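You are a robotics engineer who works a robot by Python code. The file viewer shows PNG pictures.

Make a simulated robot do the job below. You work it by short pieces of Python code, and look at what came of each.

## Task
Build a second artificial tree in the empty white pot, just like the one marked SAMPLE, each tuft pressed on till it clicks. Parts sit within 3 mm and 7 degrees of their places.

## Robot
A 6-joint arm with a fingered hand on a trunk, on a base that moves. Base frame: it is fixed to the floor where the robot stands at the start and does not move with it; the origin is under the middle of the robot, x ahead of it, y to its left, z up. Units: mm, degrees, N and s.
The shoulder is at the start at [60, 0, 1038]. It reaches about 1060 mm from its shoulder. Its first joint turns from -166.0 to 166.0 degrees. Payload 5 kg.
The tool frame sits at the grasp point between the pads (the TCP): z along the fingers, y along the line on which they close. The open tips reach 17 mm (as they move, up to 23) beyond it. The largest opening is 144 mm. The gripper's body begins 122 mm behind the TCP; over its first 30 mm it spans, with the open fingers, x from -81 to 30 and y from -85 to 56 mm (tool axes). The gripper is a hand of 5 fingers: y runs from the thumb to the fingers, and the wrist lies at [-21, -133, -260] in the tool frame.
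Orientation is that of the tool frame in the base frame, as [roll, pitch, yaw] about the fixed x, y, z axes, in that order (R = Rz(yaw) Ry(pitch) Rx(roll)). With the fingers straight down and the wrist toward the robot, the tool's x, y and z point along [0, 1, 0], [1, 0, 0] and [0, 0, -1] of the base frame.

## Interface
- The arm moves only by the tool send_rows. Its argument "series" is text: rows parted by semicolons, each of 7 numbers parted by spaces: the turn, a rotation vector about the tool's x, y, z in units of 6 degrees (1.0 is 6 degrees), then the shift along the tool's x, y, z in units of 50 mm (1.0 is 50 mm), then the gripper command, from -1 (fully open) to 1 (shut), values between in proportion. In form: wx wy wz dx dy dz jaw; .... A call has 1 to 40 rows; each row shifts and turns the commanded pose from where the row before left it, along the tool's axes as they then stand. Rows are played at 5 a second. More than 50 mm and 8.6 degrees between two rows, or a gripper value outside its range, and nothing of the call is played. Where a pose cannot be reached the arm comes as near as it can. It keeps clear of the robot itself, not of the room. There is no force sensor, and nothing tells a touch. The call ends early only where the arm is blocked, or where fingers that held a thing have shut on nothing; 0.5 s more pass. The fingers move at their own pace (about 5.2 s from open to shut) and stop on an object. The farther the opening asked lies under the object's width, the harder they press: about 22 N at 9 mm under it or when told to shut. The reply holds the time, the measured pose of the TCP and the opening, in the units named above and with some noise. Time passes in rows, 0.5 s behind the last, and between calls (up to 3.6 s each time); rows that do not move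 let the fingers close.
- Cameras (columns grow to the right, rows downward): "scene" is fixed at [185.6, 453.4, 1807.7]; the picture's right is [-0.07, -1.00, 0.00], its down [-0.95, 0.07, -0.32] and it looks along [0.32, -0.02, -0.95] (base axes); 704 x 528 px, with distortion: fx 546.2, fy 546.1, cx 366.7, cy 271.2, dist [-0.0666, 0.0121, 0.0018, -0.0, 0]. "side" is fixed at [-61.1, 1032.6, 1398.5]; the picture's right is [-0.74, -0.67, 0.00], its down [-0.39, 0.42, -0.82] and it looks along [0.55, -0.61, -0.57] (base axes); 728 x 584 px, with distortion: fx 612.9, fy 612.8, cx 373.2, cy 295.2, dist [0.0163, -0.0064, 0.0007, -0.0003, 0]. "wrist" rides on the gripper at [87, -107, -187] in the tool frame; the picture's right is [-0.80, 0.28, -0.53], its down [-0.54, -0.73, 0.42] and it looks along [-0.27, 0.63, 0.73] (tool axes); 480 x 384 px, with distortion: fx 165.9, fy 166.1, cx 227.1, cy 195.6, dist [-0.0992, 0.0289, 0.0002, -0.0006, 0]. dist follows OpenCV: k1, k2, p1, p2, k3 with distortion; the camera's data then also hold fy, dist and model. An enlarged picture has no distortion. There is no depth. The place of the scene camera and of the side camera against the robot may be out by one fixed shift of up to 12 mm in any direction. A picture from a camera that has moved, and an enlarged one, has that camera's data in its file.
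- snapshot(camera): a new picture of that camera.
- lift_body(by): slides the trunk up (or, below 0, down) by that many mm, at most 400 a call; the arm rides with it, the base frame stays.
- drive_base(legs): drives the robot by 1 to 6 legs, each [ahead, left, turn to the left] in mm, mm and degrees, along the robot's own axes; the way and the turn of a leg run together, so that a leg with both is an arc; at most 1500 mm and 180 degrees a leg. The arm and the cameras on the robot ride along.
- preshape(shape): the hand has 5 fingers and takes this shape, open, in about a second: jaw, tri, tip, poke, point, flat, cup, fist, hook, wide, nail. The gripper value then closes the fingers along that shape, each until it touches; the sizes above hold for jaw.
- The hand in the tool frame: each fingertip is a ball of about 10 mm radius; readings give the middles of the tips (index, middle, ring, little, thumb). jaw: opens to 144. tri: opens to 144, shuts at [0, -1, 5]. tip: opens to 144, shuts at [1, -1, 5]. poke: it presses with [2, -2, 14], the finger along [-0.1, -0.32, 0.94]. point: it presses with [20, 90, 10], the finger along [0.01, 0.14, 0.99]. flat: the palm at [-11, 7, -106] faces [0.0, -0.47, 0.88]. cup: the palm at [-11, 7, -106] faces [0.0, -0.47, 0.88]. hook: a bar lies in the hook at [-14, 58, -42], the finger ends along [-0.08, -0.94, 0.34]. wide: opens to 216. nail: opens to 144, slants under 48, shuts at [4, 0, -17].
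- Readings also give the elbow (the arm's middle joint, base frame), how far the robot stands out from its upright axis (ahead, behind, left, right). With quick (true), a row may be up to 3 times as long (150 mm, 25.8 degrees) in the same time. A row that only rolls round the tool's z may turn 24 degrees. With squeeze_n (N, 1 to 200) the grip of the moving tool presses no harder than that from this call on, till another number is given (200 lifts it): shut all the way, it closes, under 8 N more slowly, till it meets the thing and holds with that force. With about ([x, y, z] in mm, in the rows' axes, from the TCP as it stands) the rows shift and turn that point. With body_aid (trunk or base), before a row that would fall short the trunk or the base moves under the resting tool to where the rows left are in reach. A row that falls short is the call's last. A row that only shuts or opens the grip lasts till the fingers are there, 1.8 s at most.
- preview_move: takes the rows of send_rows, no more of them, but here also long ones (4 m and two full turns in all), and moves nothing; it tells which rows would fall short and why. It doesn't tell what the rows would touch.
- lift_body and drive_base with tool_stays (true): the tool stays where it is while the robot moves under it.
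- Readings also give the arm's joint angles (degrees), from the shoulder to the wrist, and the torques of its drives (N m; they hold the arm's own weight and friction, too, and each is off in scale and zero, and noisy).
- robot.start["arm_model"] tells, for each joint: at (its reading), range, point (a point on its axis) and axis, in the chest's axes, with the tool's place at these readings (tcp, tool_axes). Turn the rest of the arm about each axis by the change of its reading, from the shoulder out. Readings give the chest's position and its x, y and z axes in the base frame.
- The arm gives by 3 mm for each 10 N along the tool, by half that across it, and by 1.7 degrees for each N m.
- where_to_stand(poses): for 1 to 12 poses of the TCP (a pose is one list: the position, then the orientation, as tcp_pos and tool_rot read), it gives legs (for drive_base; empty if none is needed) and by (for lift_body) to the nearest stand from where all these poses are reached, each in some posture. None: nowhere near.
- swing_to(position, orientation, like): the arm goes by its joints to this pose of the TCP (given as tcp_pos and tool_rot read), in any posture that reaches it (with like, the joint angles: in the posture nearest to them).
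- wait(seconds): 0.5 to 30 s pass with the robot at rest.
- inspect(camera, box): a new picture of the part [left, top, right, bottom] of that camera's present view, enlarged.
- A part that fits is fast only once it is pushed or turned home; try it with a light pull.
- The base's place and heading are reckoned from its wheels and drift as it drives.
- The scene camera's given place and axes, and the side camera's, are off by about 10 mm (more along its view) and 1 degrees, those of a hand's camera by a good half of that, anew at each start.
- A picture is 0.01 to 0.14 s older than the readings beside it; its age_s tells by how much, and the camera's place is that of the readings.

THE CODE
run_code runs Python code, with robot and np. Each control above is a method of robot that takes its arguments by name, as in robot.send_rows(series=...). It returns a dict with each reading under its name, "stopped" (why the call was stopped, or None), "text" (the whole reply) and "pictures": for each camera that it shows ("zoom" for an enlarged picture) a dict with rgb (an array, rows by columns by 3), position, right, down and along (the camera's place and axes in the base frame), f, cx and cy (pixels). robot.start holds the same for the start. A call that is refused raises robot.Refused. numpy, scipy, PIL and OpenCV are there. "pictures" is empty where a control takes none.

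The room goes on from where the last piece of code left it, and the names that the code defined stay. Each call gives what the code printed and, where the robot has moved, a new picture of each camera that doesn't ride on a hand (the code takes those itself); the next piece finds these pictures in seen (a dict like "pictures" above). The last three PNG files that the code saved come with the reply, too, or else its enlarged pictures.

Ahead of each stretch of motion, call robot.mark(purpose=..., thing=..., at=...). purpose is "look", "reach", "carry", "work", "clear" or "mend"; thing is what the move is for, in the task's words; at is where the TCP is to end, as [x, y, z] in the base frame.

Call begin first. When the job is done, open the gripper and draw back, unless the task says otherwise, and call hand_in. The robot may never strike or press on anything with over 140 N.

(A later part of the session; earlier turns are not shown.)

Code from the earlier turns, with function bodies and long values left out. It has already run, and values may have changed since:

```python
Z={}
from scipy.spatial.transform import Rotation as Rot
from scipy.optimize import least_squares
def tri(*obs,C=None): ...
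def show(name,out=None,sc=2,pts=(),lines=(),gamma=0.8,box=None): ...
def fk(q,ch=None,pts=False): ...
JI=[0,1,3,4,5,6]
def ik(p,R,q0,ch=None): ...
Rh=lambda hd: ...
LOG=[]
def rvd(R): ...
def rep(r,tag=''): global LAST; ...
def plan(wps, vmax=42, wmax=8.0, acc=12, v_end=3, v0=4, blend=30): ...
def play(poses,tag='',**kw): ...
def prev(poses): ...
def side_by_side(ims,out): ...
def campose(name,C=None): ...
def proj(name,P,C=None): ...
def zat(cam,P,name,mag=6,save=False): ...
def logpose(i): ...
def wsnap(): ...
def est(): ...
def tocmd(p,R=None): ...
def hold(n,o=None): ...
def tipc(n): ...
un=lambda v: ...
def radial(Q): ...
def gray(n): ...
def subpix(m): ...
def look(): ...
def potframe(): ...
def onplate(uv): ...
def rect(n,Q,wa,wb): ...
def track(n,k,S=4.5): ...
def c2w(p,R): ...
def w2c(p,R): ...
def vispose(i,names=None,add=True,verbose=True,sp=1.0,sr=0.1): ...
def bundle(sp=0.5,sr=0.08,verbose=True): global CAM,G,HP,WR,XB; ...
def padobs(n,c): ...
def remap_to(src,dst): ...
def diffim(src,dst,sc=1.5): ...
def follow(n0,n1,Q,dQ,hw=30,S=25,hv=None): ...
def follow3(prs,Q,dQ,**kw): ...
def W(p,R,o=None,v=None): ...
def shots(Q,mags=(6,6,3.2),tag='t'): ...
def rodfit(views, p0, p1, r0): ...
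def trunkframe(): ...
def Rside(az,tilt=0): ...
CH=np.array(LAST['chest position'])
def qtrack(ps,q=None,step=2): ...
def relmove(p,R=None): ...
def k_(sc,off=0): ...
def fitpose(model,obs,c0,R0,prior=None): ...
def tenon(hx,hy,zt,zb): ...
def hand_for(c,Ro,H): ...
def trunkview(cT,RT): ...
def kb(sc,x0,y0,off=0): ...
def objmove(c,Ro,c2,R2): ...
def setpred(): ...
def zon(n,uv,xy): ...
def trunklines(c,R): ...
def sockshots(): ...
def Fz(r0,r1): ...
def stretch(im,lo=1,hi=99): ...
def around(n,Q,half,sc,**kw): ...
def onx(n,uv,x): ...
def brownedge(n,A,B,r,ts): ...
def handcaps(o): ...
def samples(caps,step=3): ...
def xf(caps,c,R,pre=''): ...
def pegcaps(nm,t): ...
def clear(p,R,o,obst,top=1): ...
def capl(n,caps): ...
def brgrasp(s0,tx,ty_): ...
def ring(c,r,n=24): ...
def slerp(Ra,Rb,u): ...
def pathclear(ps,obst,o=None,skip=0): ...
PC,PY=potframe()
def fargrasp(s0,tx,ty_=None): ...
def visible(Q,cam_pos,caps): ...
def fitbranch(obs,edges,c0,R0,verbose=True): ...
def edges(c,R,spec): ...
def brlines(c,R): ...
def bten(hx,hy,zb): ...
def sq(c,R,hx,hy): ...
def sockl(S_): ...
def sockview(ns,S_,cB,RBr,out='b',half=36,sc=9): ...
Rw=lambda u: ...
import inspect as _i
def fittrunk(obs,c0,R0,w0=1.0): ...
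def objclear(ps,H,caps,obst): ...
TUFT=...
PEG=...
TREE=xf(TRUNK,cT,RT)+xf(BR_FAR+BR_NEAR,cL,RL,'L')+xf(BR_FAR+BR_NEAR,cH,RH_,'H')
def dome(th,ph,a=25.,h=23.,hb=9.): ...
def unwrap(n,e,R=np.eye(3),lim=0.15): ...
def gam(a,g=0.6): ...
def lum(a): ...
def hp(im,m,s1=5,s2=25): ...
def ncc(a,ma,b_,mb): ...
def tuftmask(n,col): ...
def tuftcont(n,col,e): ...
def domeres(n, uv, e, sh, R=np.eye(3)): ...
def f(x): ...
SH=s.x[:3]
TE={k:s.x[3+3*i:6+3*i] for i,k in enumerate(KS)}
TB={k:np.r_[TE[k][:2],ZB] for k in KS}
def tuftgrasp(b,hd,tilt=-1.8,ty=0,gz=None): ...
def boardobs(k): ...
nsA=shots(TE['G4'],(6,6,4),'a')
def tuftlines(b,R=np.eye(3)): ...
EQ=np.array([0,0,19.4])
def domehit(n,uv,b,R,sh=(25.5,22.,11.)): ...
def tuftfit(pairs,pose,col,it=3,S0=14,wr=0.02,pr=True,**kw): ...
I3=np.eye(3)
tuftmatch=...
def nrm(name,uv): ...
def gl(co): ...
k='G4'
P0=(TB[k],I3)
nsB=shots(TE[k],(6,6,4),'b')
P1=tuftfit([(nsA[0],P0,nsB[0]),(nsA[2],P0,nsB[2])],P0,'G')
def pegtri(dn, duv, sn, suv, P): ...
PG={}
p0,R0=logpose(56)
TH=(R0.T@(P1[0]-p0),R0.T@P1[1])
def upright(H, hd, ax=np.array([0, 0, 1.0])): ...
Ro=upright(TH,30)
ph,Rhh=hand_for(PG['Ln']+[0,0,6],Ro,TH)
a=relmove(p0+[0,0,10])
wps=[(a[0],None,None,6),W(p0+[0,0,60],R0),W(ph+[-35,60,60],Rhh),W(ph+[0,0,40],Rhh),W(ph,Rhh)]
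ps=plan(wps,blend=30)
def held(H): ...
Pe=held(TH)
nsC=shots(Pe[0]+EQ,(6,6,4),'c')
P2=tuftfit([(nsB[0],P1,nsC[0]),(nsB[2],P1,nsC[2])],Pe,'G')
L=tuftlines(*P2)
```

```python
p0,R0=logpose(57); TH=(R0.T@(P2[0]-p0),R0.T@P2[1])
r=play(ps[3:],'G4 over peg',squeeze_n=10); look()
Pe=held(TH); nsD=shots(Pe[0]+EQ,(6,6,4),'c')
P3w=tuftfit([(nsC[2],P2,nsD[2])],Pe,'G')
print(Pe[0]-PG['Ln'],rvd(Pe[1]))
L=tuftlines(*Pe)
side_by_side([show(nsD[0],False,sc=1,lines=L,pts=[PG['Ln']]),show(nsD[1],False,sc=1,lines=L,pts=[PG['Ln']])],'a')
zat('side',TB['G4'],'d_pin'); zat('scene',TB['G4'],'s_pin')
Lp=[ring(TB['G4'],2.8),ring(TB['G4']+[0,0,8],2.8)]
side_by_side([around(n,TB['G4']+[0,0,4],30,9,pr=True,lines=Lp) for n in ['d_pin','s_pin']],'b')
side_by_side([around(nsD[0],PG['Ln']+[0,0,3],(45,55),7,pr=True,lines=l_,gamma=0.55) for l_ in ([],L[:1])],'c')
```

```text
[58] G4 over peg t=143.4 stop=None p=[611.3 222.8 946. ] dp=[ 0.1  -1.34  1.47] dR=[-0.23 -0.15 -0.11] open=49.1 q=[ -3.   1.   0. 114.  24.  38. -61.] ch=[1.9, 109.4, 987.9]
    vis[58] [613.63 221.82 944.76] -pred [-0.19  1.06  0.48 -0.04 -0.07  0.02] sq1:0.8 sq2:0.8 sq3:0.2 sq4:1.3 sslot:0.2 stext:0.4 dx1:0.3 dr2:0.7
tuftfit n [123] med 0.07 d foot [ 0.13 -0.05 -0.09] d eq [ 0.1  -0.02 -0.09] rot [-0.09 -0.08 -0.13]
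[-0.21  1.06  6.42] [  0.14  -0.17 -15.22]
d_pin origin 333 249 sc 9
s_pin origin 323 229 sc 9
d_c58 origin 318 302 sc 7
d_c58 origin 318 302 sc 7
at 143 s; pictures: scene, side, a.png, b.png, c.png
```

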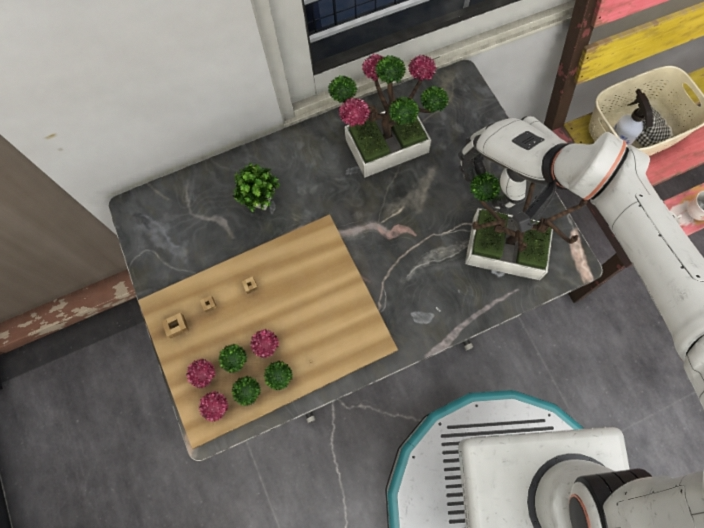

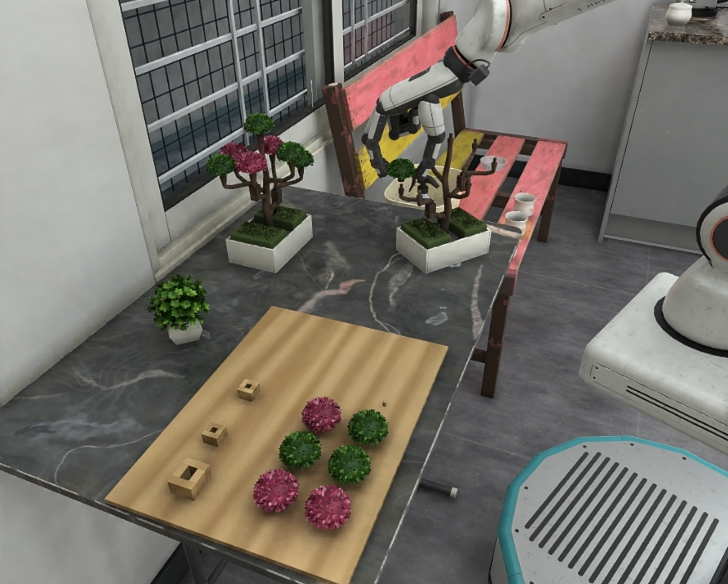

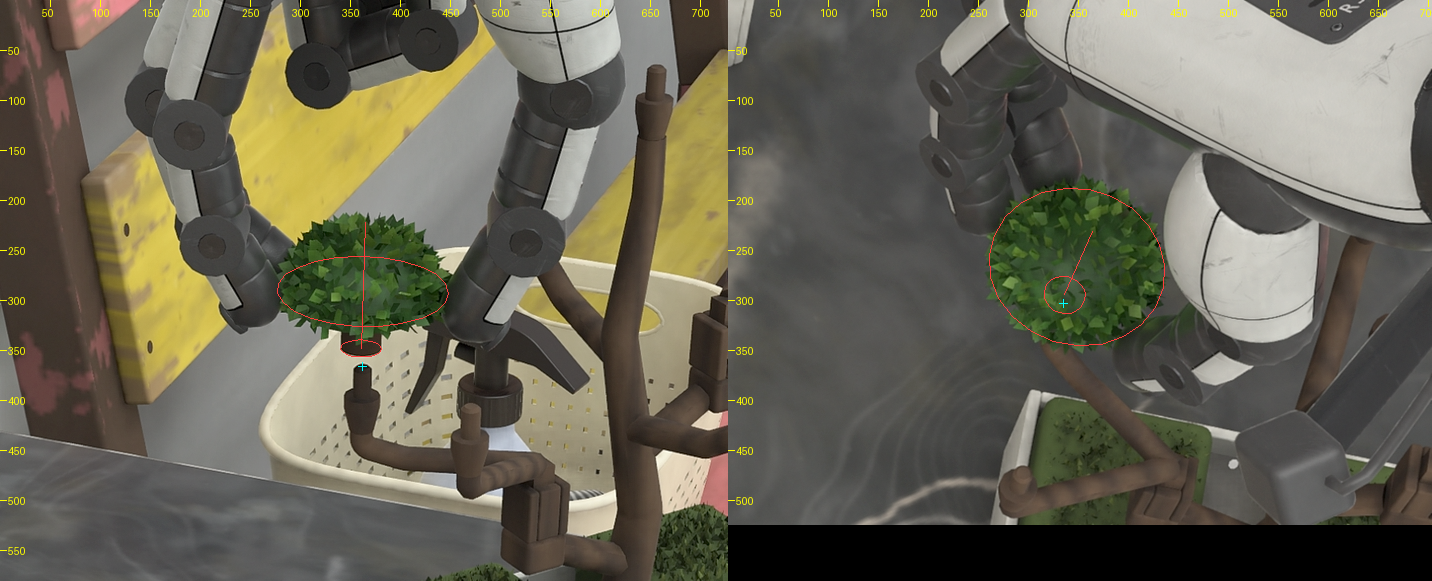

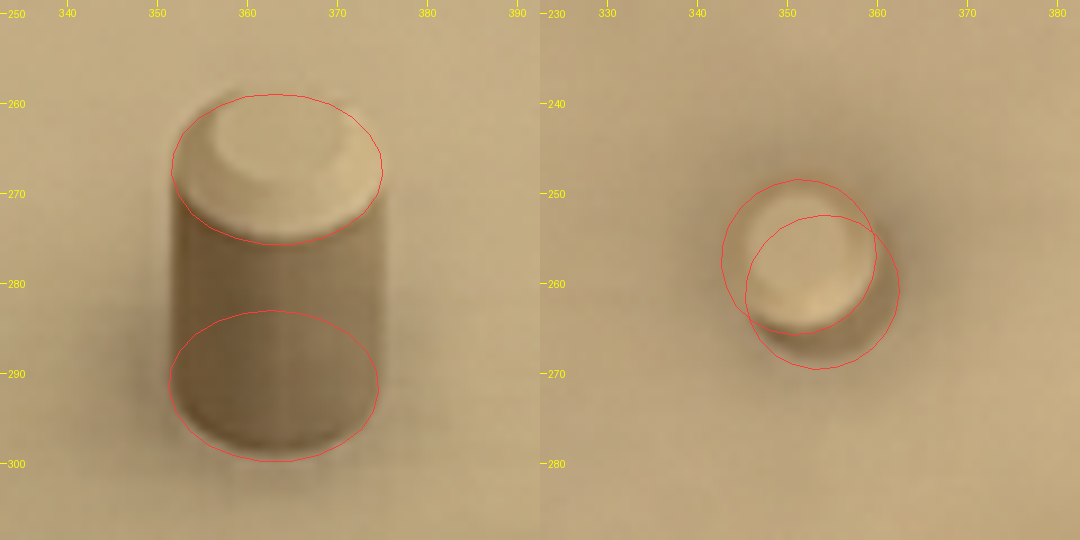

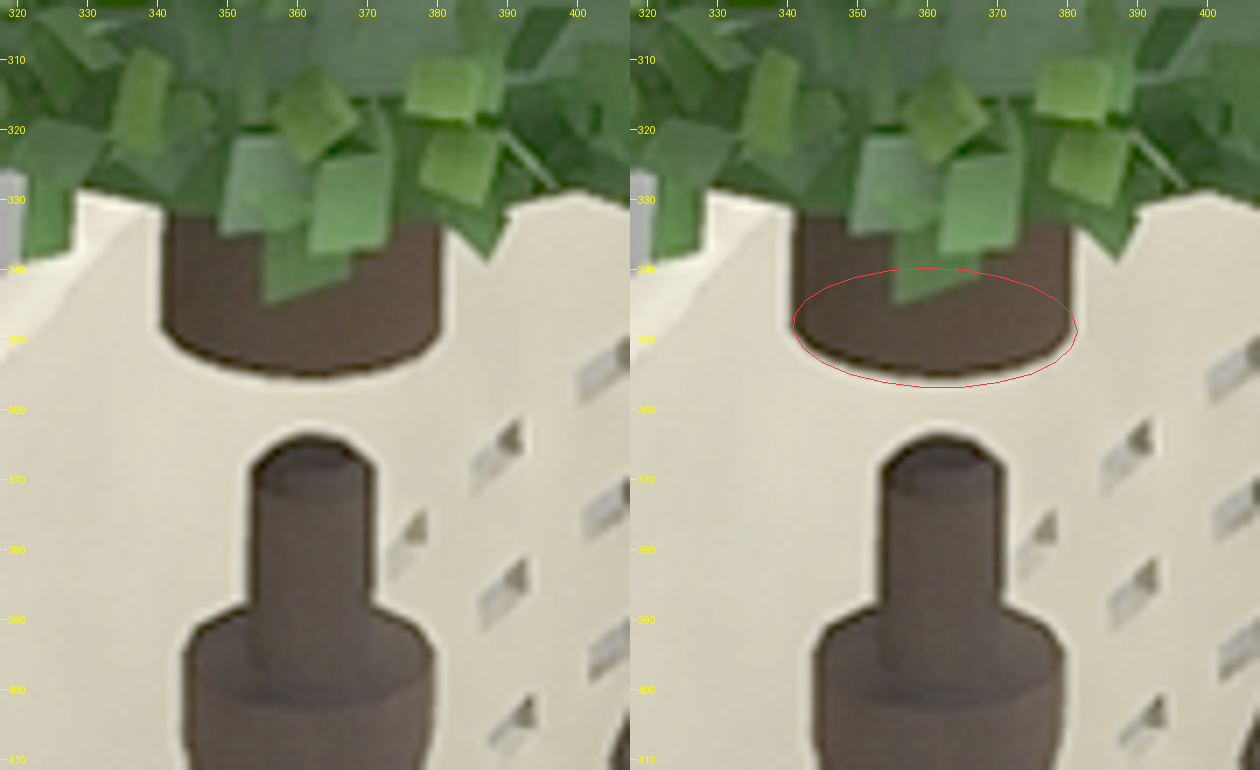

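```python
def silfit(sn,pose,col,dn=None,neck=None):
    b,R=pose; C=tuftcont(sn,col,b+R@EQ)
    C=C[np.abs(domeres(sn,C,b+R@EQ,SH,R))<4]
    def f(x):
        e=[domeres(sn,C,b+x+R@EQ,SH,R)*0.25,0.3*x]
        if neck is not None:
            U=proj(dn,ring(np.zeros(3),6.3,72)@R.T+b+x)
            e.append([(U[:,0].max()+U[:,0].min())/2-neck[0],U[:,1].max()-neck[1]])
        return np.concatenate(e)
    s=least_squares(f,np.zeros(3)); print('silfit',len(C),s.x); return b+s.x,R
Ps=silfit(nsD[1],Pe,'G',nsD[0],(360.7,355.6))
for k_r in ['G4','G3','G1']:
    M=tuftmatch('s2_'+k_r,(TB[k_r],I3),nsD[1],Pe,'G'); print(len(M),np.median(M[:,3:5]-proj(nsD[1],M[:,:3]@Pe[1].T+Pe[0]),axis=0))
print(Ps[0]-PG['Ln'])
zat('side',PC+[0,0,-10],'d_pot58'); zat('scene',PC,'s_pot58')
```

```text
silfit 205 [-0.42  0.95  0.96]
97 [-2.78  1.35]
84 [-2.79  1.33]
70 [-3.    0.95]
[-0.63  2.01  7.38]
at 143 s; pictures: 460_zoom.png, 461_zoom.png
```

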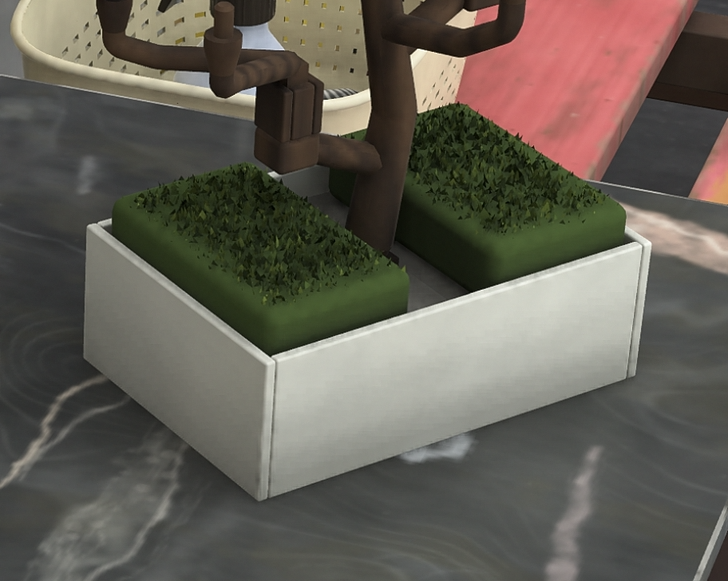

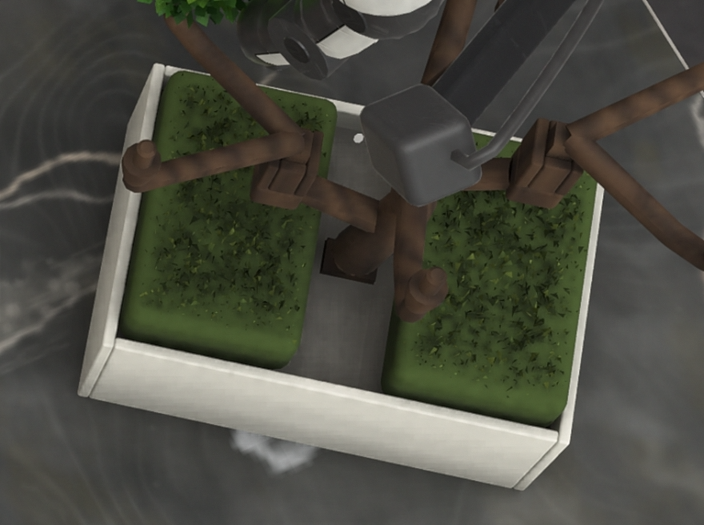

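```python
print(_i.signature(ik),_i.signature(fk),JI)
for i in list(range(40,59)):
    L=LOG[i]; r=L['r']; q=np.array(r['joint angles'])
    cp,cR=(L['cmd']['p'],L['cmd']['R']) if isinstance(L['cmd'],dict) else L['cmd'][:2]
    pf,Rf=fk(q,CH)[:2]
    qi=ik(cp,cR,q,CH)[0]
    pv,Rv=logpose(i); pw,Rw=c2w(cp,cR)
    print(i,'q',q[JI],'q-ik',(q-qi)[JI],'fk-cmd',pf-cp,'vis-pred',pv-pw)
```

```text
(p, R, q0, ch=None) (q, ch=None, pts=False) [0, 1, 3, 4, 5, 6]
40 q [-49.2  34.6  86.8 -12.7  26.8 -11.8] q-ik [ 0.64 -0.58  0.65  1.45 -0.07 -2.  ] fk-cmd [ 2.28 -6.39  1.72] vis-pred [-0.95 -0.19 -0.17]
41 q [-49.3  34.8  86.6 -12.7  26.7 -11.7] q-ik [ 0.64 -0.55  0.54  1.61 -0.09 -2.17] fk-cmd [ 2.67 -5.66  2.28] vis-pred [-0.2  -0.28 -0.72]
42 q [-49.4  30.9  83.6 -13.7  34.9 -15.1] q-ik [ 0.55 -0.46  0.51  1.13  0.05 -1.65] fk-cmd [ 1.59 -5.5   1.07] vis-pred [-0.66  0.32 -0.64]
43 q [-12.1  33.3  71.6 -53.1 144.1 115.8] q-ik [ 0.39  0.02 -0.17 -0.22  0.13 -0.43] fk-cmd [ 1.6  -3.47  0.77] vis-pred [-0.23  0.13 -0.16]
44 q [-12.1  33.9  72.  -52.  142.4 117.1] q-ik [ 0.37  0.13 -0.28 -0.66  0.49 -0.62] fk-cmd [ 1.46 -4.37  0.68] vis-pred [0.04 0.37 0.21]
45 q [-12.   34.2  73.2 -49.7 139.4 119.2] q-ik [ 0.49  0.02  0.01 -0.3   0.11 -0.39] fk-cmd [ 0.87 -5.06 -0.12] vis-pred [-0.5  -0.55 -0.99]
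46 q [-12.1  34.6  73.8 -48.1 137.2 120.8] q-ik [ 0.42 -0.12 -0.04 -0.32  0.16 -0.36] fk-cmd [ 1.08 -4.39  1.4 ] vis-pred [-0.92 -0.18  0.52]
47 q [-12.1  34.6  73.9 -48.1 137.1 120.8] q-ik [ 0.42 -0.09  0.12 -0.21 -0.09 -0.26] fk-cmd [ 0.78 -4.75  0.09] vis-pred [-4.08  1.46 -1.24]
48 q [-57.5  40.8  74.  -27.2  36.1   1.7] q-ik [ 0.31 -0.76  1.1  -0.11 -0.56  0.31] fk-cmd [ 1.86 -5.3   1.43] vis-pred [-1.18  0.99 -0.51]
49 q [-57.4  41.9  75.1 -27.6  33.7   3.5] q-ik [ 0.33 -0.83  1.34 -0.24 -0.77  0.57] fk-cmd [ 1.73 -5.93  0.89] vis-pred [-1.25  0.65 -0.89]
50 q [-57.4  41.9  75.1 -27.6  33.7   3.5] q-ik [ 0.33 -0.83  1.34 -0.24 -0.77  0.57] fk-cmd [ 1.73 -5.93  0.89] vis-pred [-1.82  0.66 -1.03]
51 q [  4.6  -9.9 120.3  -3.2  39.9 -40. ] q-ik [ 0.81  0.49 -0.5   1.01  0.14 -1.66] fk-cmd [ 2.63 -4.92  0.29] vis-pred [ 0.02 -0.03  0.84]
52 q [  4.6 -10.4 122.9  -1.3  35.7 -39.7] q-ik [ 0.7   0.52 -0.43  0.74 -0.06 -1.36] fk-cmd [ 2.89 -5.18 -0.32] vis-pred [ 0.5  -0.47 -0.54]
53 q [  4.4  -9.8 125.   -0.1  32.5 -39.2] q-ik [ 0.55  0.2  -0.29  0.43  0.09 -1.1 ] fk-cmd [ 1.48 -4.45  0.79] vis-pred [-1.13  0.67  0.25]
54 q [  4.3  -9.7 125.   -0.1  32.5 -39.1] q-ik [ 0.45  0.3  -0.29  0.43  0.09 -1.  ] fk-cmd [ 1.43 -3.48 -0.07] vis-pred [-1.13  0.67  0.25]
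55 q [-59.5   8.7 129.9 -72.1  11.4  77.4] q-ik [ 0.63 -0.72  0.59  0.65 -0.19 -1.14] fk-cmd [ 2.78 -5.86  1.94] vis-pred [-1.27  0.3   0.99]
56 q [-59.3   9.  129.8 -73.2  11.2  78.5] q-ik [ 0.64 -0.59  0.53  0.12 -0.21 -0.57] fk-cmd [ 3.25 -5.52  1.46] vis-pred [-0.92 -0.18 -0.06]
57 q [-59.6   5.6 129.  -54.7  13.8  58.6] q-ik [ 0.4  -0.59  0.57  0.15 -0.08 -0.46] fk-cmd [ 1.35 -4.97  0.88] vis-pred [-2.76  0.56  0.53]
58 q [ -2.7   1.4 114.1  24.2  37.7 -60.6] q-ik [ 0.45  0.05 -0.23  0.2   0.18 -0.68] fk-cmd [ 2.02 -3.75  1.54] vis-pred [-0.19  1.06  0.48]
at 143 s; pictures: none, as the robot has not moved
```

```python
BIAS=np.array([0.0,0.45,0.5])
cur=Pe[0]+BIAS
t=objmove(cur,Pe[1],PG['Ln']+[0,0,1.0],Pe[1])
ps=plan([(t[0],None,None,3)],v0=3)
r=play(ps,'G4 hover',squeeze_n=10); look()
Pe=held(TH); nsE=shots(Pe[0]+EQ,(6,6,4),'c')
print('dead',Pe[0]+BIAS-PG['Ln'])
P4=tuftfit([(nsD[0],(cur,Pe[1]),nsE[0]),(nsD[1],(cur,Pe[1]),nsE[1])],(Pe[0]+BIAS,Pe[1]),'G'); print(P4[0]-PG['Ln'])
side_by_side([around(nsE[0],PG['Ln']+[0,0,0],(45,55),7,pr=True,lines=l_,gamma=0.55) for l_ in ([],tuftlines(*P4)[:1])],'c')
```

```text
[59] G4 hover t=144.3 stop=None p=[611.3 219.8 939.5] dp=[-0.11 -2.84  0.9 ] dR=[-0.15 -0.1  -0.01] open=49.1 q=[ -2.   2.   0. 114.  25.  37. -62.] ch=[2.0, 109.4, 987.9]
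    vis[59] [613.17 220.57 939.08] -pred [-0.86  1.32  0.71 -0.04 -0.07 -0.03] sq1:0.4 sq2:0.7 sq3:0.1 sq4:1.3 sslot:0.3 stext:0.5 dx1:0.1 dr2:0.1
dead [-0.68  0.26  1.23]
tuftfit n [121, 167] med 0.26 d foot [-0.09  0.01  0.01] d eq [-0.07 -0.04  0.01] rot [ 0.16  0.05 -0.21]
[-0.76  0.27  1.24]
d_c59 origin 314 297 sc 7
d_c59 origin 314 297 sc 7
at 144 s; pictures: scene, side, c.png
```

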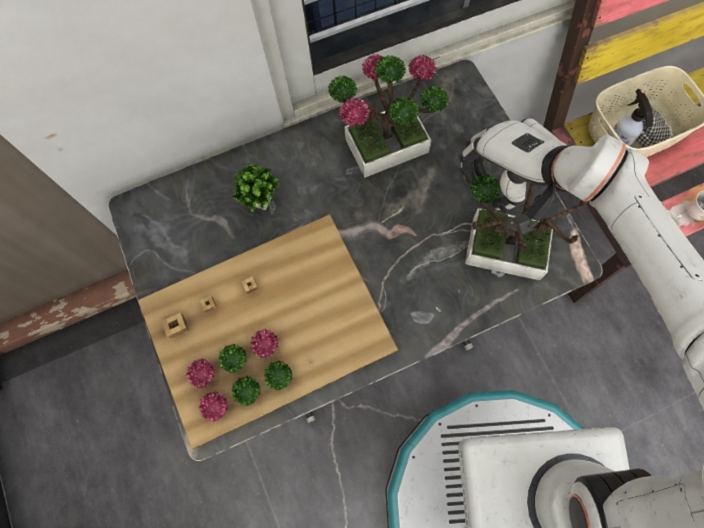

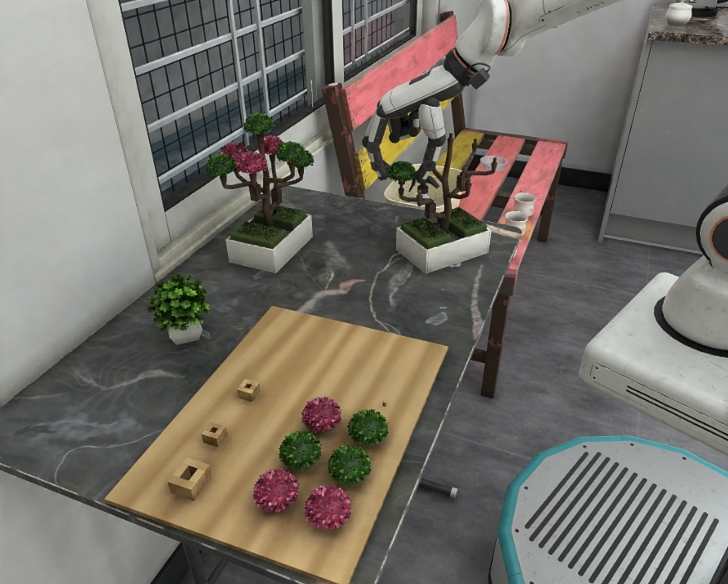

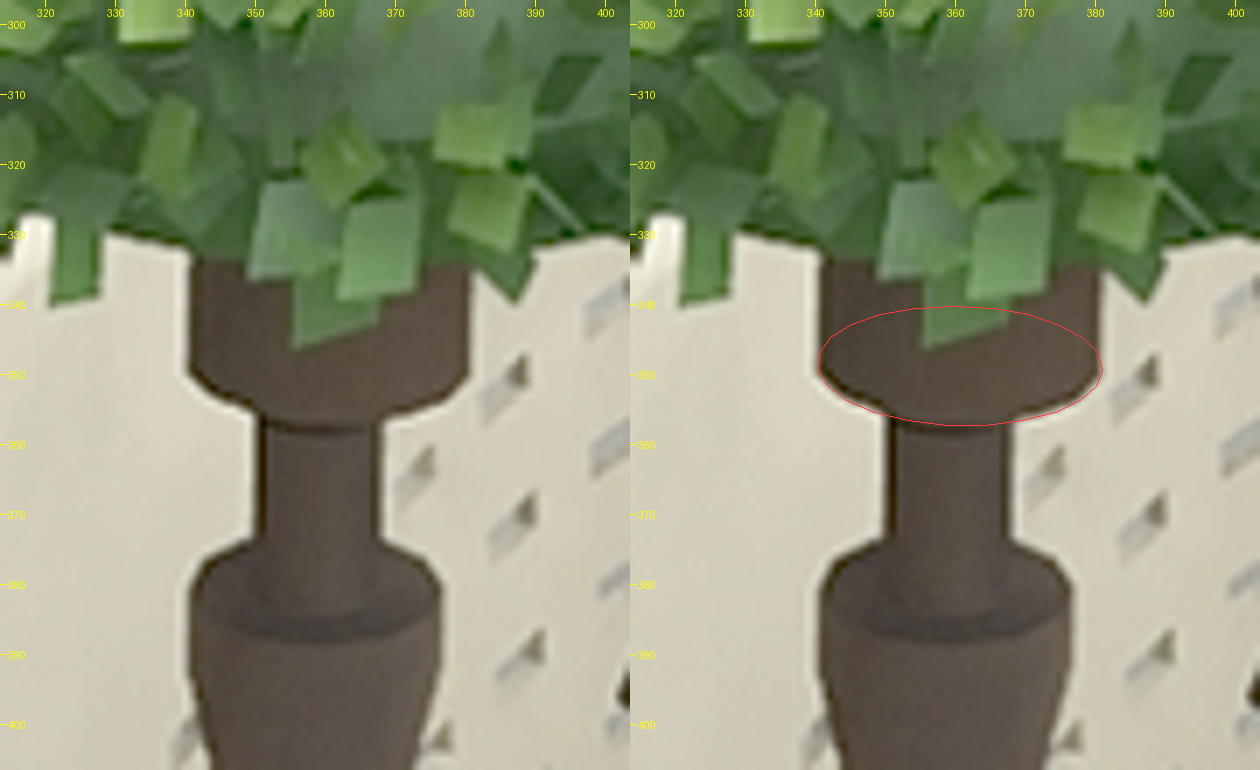

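```python
t1=objmove(P4[0],P4[1],PG['Ln']+[0,0,0.0],P4[1]); t2=objmove(P4[0],P4[1],PG['Ln']+[0,0,-7.0],P4[1])
robot.mark(purpose='work',thing='green tuft',at=[float(x) for x in t2[0]-[0,0,6]])
ps=plan([(t1[0],None,None,1.5),(t2[0],None,None,2.5)],v0=1.5,v_end=1.5,blend=0.5); print(len(ps))
rfree=LAST
r=play(ps,'G4 enter',squeeze_n=10); look()
print('F',Fz(rfree,r))
def stat(nsR,PR,H,peg,col,bias=BIAS,out='c'):
    Pe=held(H); ns=shots(Pe[0]+EQ,(6,6,4),'c')
    print('hand says',Pe[0]+bias-peg)
    P=tuftfit([(nsR[0],PR,ns[0]),(nsR[1],PR,ns[1])],(Pe[0]+bias,Pe[1]),col); print('tuft foot',P[0]-peg,'axis',P[1][:,2])
    side_by_side([around(ns[0],peg+[0,0,-8],(45,55),6,pr=True,gamma=0.55,pts=[peg-[0,0,10]]),diffim(nsR[0],ns[0],1.13)],out)
    return ns,P
nsF,P5=stat(nsE,P4,TH,PG['Ln'],'G')
def potcheck(out='b'):
    zat('side',PC+[0,0,-10],'d_potn'); zat('scene',PC,'s_potn')
    side_by_side([diffim('d_pot58','d_potn',1),diffim('s_pot58','s_potn',1)],out)
potcheck()
```

```text
4
[60] G4 enter t=145.4 stop=None p=[611.7 219.5 930. ] dp=[-0.46 -2.88 -0.36] dR=[-0.15 -0.1  -0.01] open=49.1 q=[ -2.   2.   0. 115.  27.  36. -63.] ch=[1.9, 109.4, 987.9]
    vis[60] [613.41 219.7  930.77] -pred [-1.38  0.72  0.65  0.   -0.08 -0.07] sq1:0.3 sq2:0.5 sq3:0.2 sq4:1.3 sslot:0.4 stext:0.6 dx1:0.7 dr1:4.0 dr2:0.8
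F [-0.38  0.01  0.98]
hand says [-0.43 -0.59 -7.07]
tuftfit n [118, 166] med 0.06 d foot [-0.02 -0.08  0.23] d eq [-0.03 -0.1   0.23] rot [ 0.06 -0.03 -0.26]
tuft foot [-0.44 -0.67 -6.84] axis [-0. -0.  1.]
d_c60 origin 314 296 sc 6
at 145 s; pictures: scene, side, c.png, b.png
```

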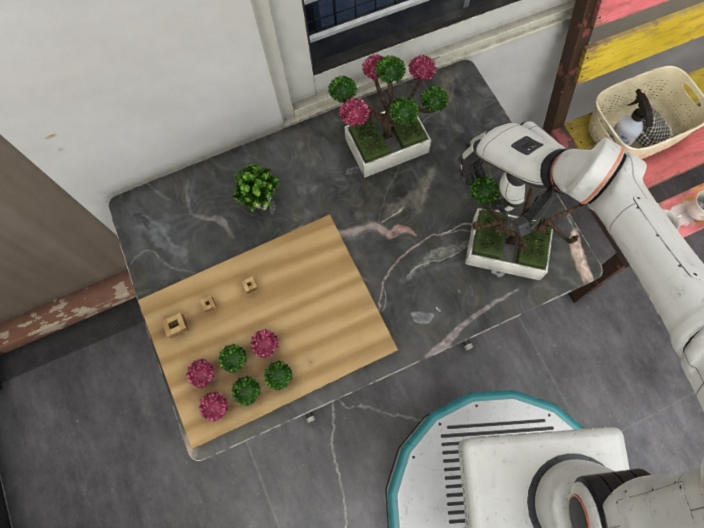

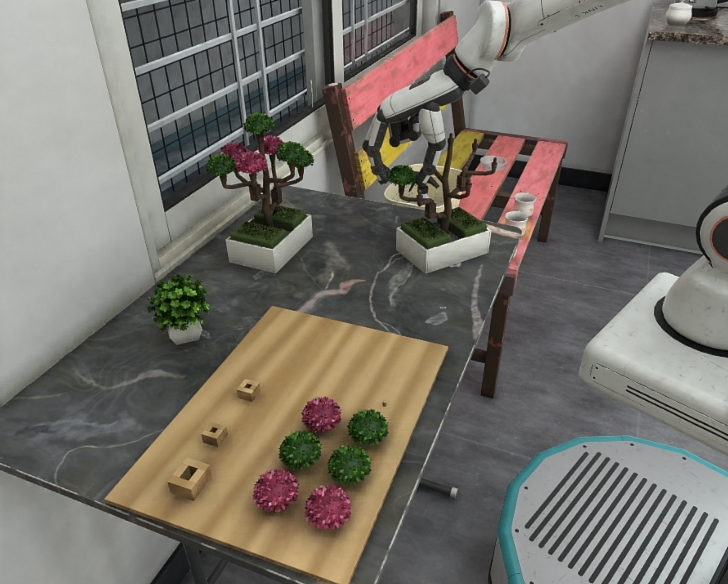

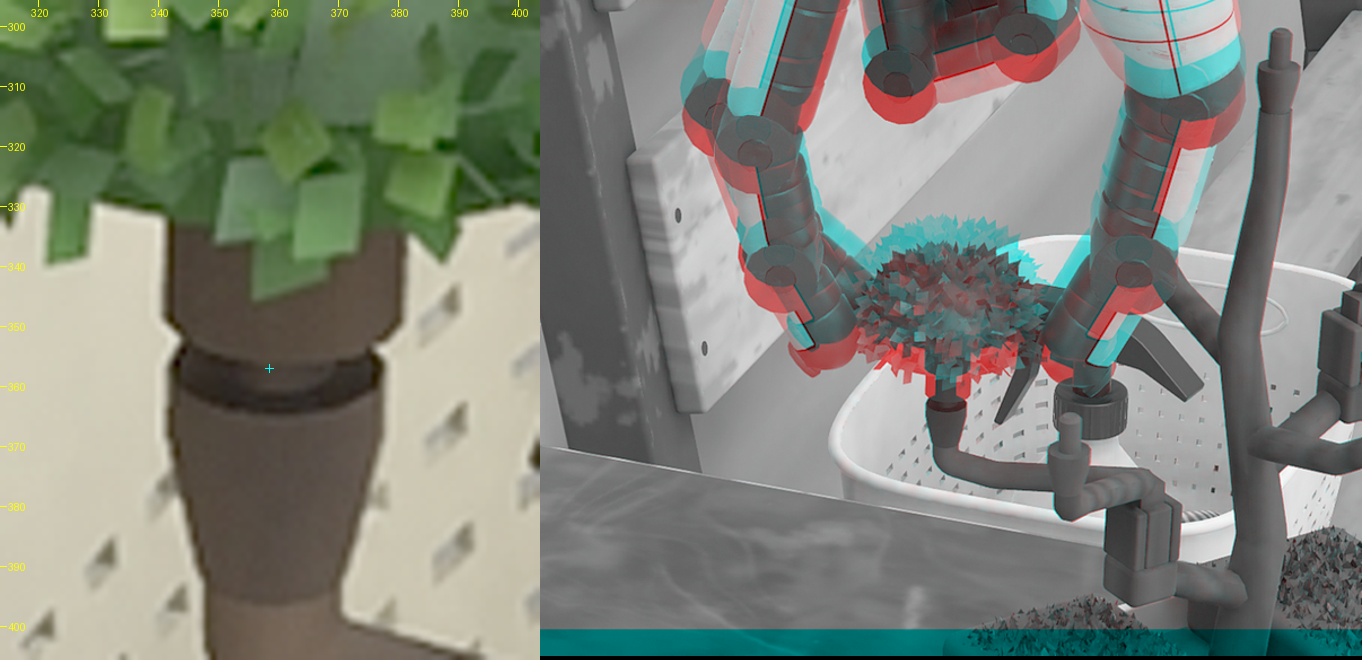

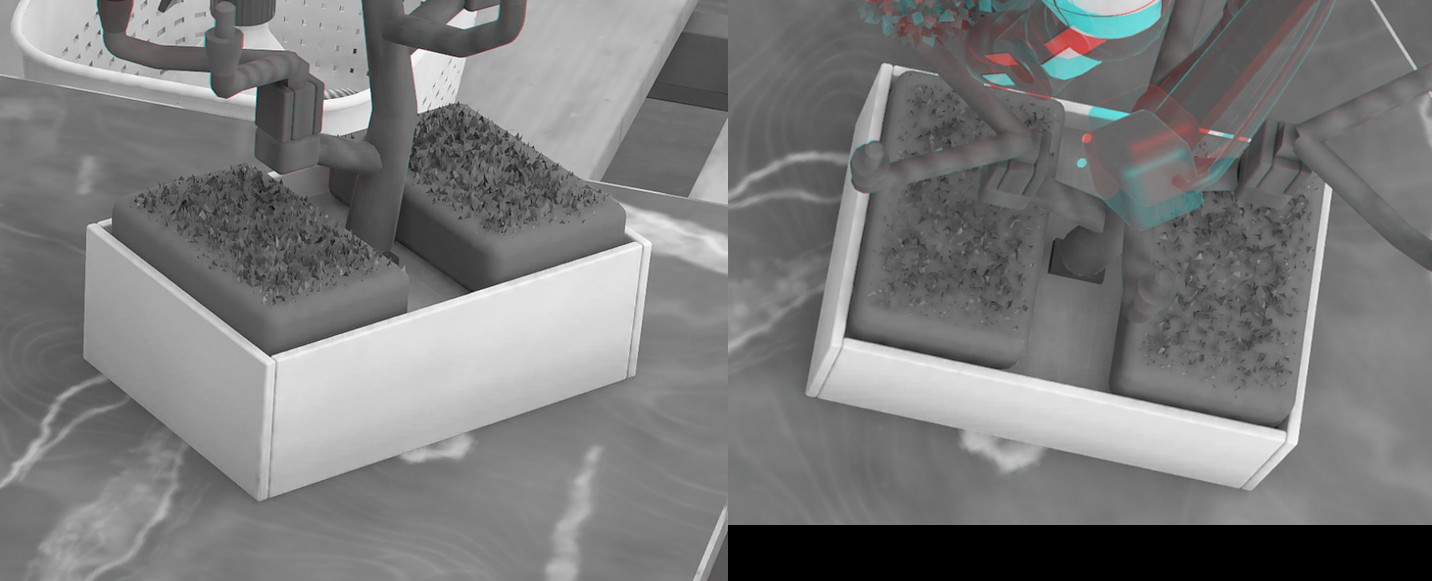

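```python
def down(d,v=2.0):
    p,R=logpose(len(LOG)-1); t=relmove(p+np.array([0,0,-d]) if np.isscalar(d) else p+np.array(d))
    return plan([(t[0],None,None,v)],v0=v,v_end=min(v,1.5))
r=play(down(6),'G4 press',squeeze_n=14); look()
print('F',Fz(rfree,r))
nsG,P6=stat(nsE,P4,TH,PG['Ln'],'G'); potcheck()
```

```text
[61] G4 press t=146.4 stop=None p=[611.9 219.7 925.4] dp=[-0.26 -2.68  1.04] dR=[-0.32 -0.2  -0.11] open=46.8 q=[ -2.   3.   0. 116.  28.  35. -63.] ch=[1.9, 109.5, 988.0]
    vis[61] [613.76 220.33 926.09] -pred [-1.03  1.36  1.97 -0.03 -0.08 -0.03] sq1:0.4 sq2:0.6 sq3:0.2 sq4:1.2 sslot:0.3 stext:0.5 dx1:0.2 dr2:0.3
F [1.34 0.73 4.28]
hand says [ -0.07   0.03 -11.75]
tuftfit n [117, 164] med 0.18 d foot [ 0.2  -0.21  0.07] d eq [0.25 0.04 0.07] rot [-0.76  0.15 -0.11]
tuft foot [  0.12  -0.18 -11.69] axis [-0.    0.01  1.  ]
d_c61 origin 317 281 sc 6
at 146 s; pictures: scene, side, c.png, b.png
```

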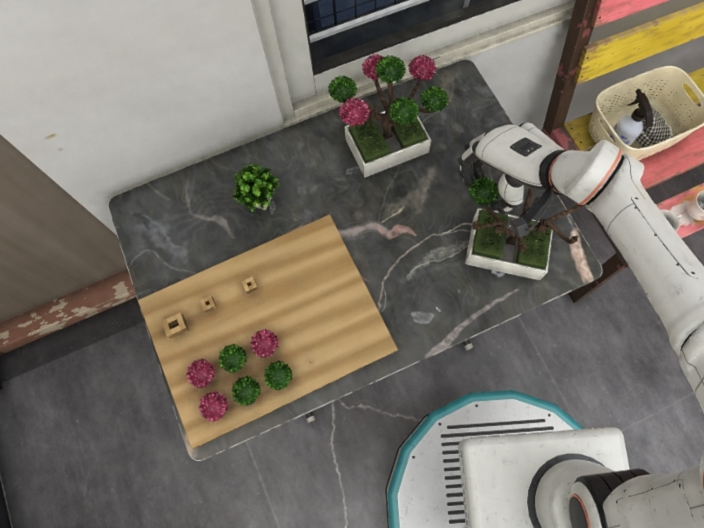

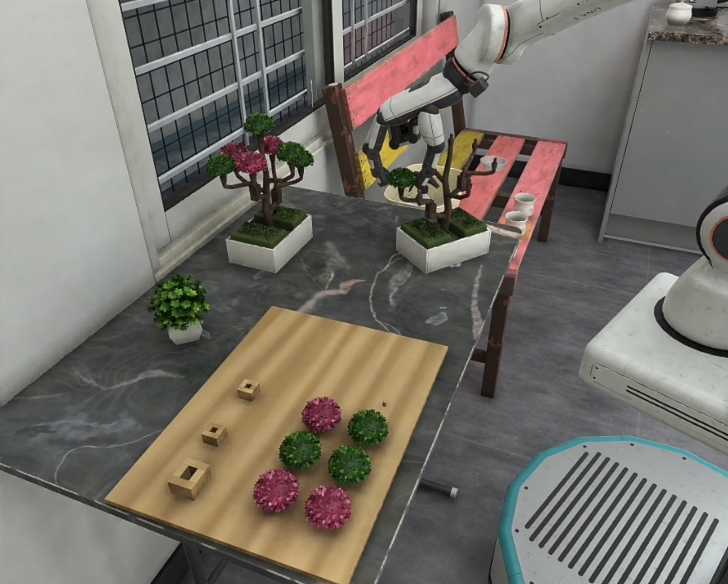

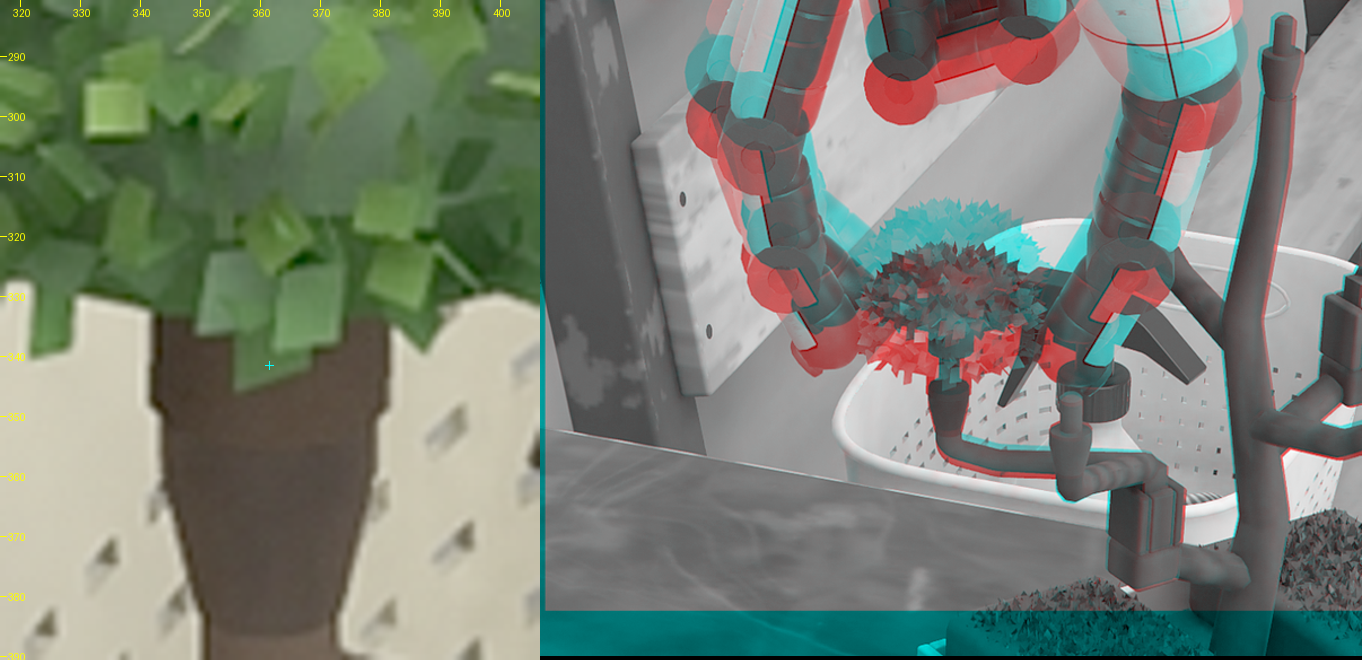

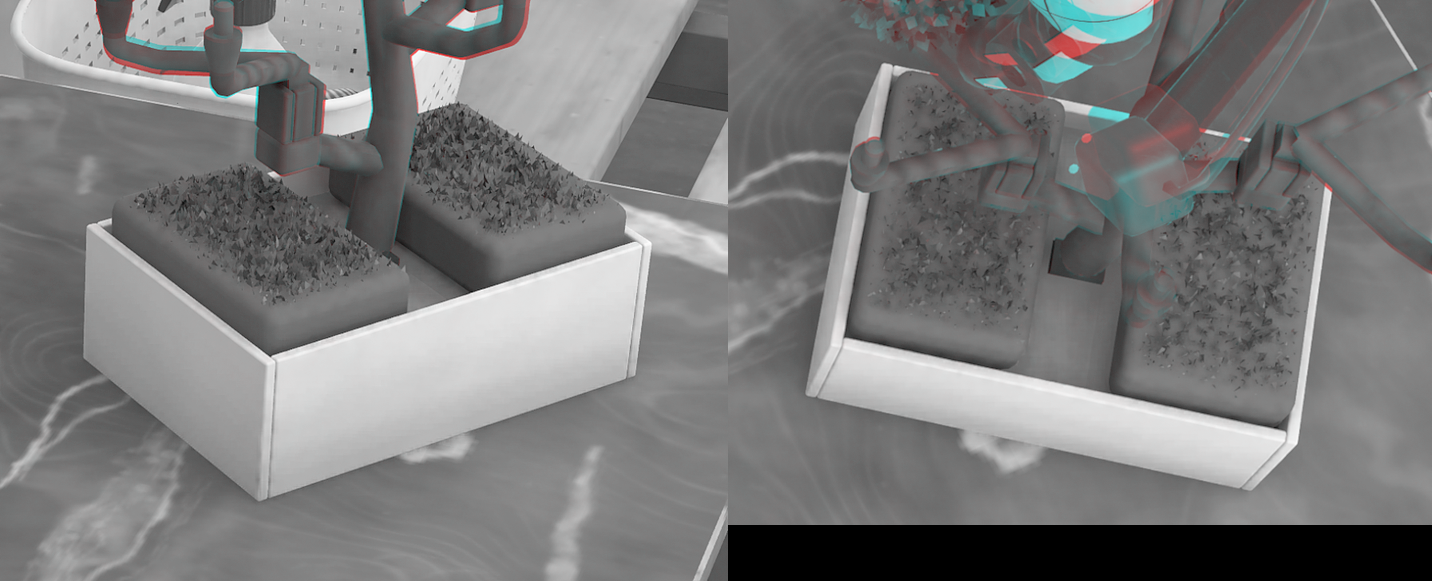

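```python
r=play(down([0.5,0.6,-2.8],1.5),'G4 press2',squeeze_n=14); look()
print('F',Fz(rfree,r)); print(r['text'][:600])
nsH,P7=stat(nsG,P6,TH,PG['Ln'],'G'); potcheck()
```

```text
[62] G4 press2 t=146.9 stop=None p=[612.8 220.6 925.3] dp=[ 0.14 -2.39  3.74] dR=[-0.13 -0.32 -0.02] open=46.3 q=[ -2.   3.   0. 116.  28.  35. -64.] ch=[1.8, 109.5, 988.0]
    vis[62] [614.66 220.51 924.21] -pred [-0.64  0.93  2.89 -0.01 -0.05 -0.06] sq1:0.4 sq2:0.6 sq3:0.2 sq4:1.3 sslot:0.3 stext:0.6 dx1:0.8 dr1:3.9 dr2:0.9
F [1.89 1.7  6.57]
time: 146.9
tcp_pos: [612.8, 220.6, 925.3]
tool_rot: [176.9, -0.4, 120.0]
opening: 46.3
shape: tri
fingertips: [[11.9, 33.9, 4.3], [-11.8, 32.7, 6.4], [-36.0, -6.2, -93.2], [-53.2, -8.2, -100.1], [-0.5, -34.3, 4.5]]
joint angles: [-2.5, 2.9, 0.0, 115.5, 27.9, 35.1, -63.5]
joint torques: [0.72, -17.79, 0.55, -12.6, 0.06, -0.62, 0.1]
elbow: [114.8, 113.0, 1340.9]
joints allow a turn about the tool's z of: [10.0, -100.0]
trunk travel left (down, up): [-397.0, 193.0]
robot x, y, heading: [-1.6, 108.7, -0.0]
stands out: [697.0, 319.0, 319.0, 319.0]
chest position: [1.8, 109.5, 988.0]
chest axes: [[
hand says [  0.81   0.21 -13.63]
tuftfit n [116, 165] med 0.17 d foot [0.03 0.11 0.88] d eq [0.31 0.45 0.88] rot [-1.02  0.84 -0.32]
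tuft foot [  0.83   0.32 -12.75] axis [0.01 0.02 1.  ]
d_c62 origin 319 275 sc 6
at 147 s; pictures: scene, side, c.png, b.png
```

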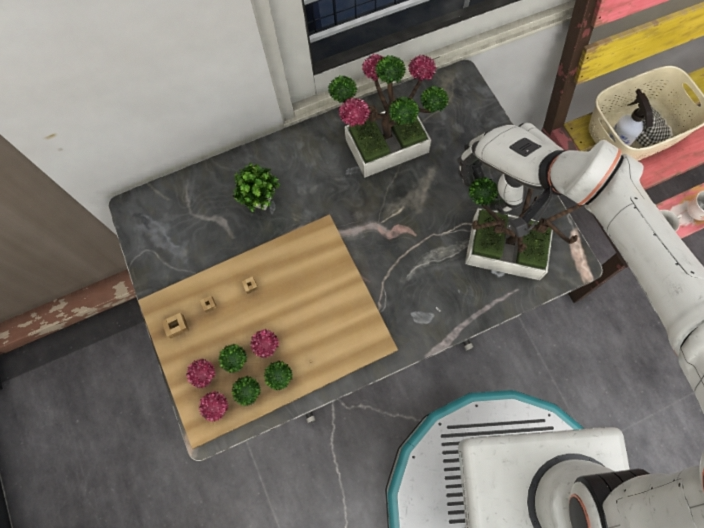

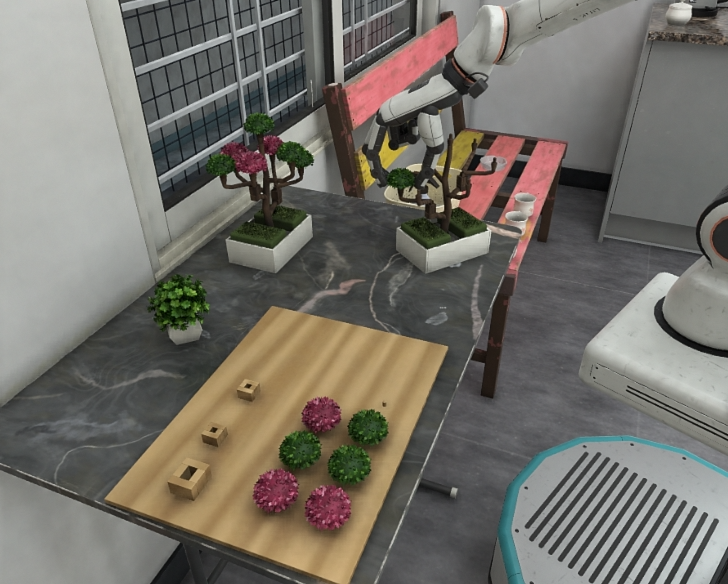

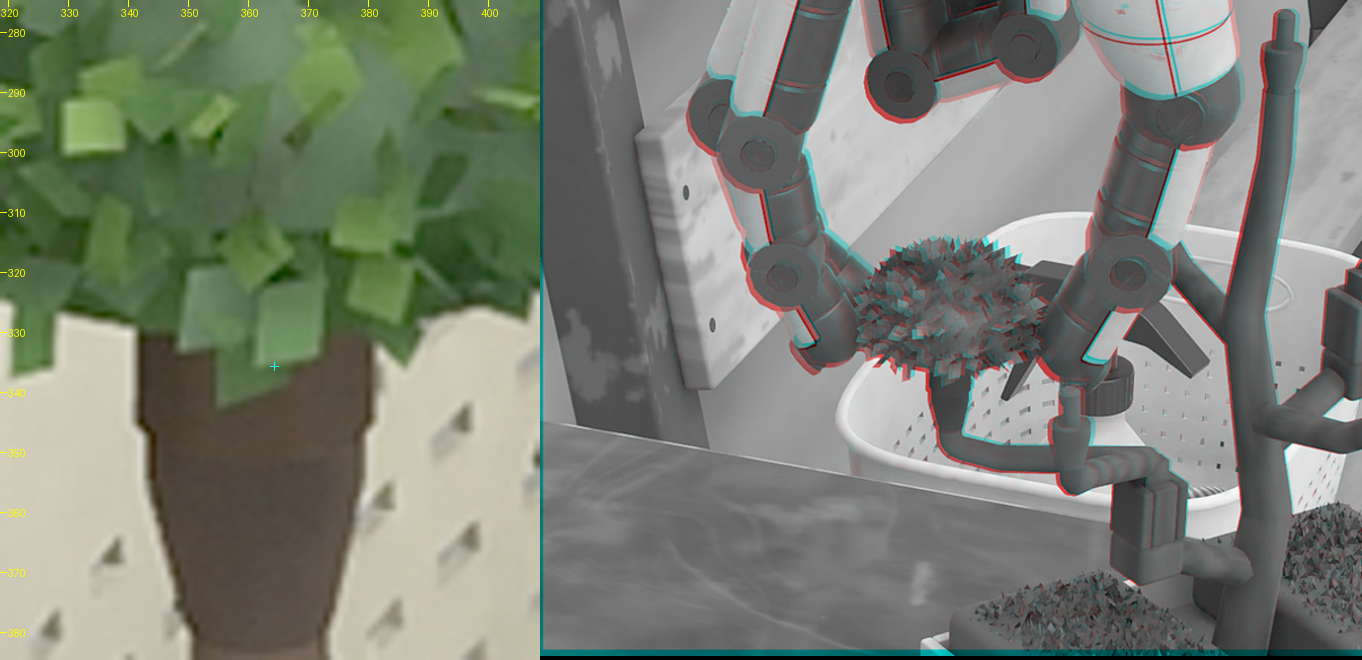

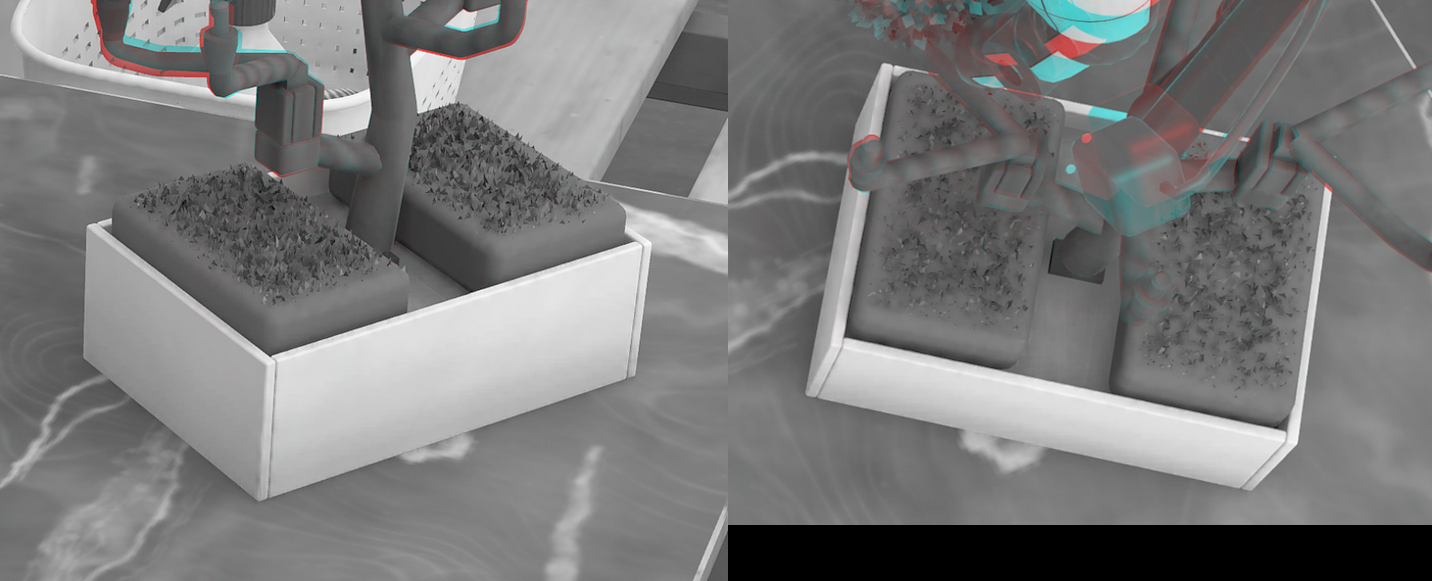

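```python
r=play(down([-0.5,-0.6,8.5],3),'G4 pull',squeeze_n=14); look()
print('F',Fz(rfree,r))
nsI,P8=stat(nsE,P4,TH,PG['Ln'],'G'); potcheck()
```

```text
[63] G4 pull t=148.1 stop=None p=[611.9 217.8 929.7] dp=[-0.26 -4.58 -0.36] dR=[-0.03  0.09 -0.01] open=45.8 q=[ -2.   2.   0. 115.  27.  36. -63.] ch=[2.0, 109.4, 987.9]
    vis[63] [613.62 219.55 930.22] -pred [-1.17  0.57  0.4  -0.01 -0.08 -0.05] sq1:0.3 sq2:0.6 sq3:0.1 sq4:1.1 sslot:0.4 stext:0.7 dx1:0.2 dr2:0.2
F [ 1.27  0.12 -0.05]
hand says [-0.22 -0.75 -7.62]
tuftfit n [114, 165] med 0.16 d foot [-0.54 -0.54  0.95] d eq [-0.02 -0.06  0.94] rot [-1.42  1.53 -0.13]
tuft foot [-0.76 -1.29 -6.67] axis [0.02 0.02 1.  ]
d_c63 origin 314 293 sc 6
at 148 s; pictures: scene, side, c.png, b.png
```

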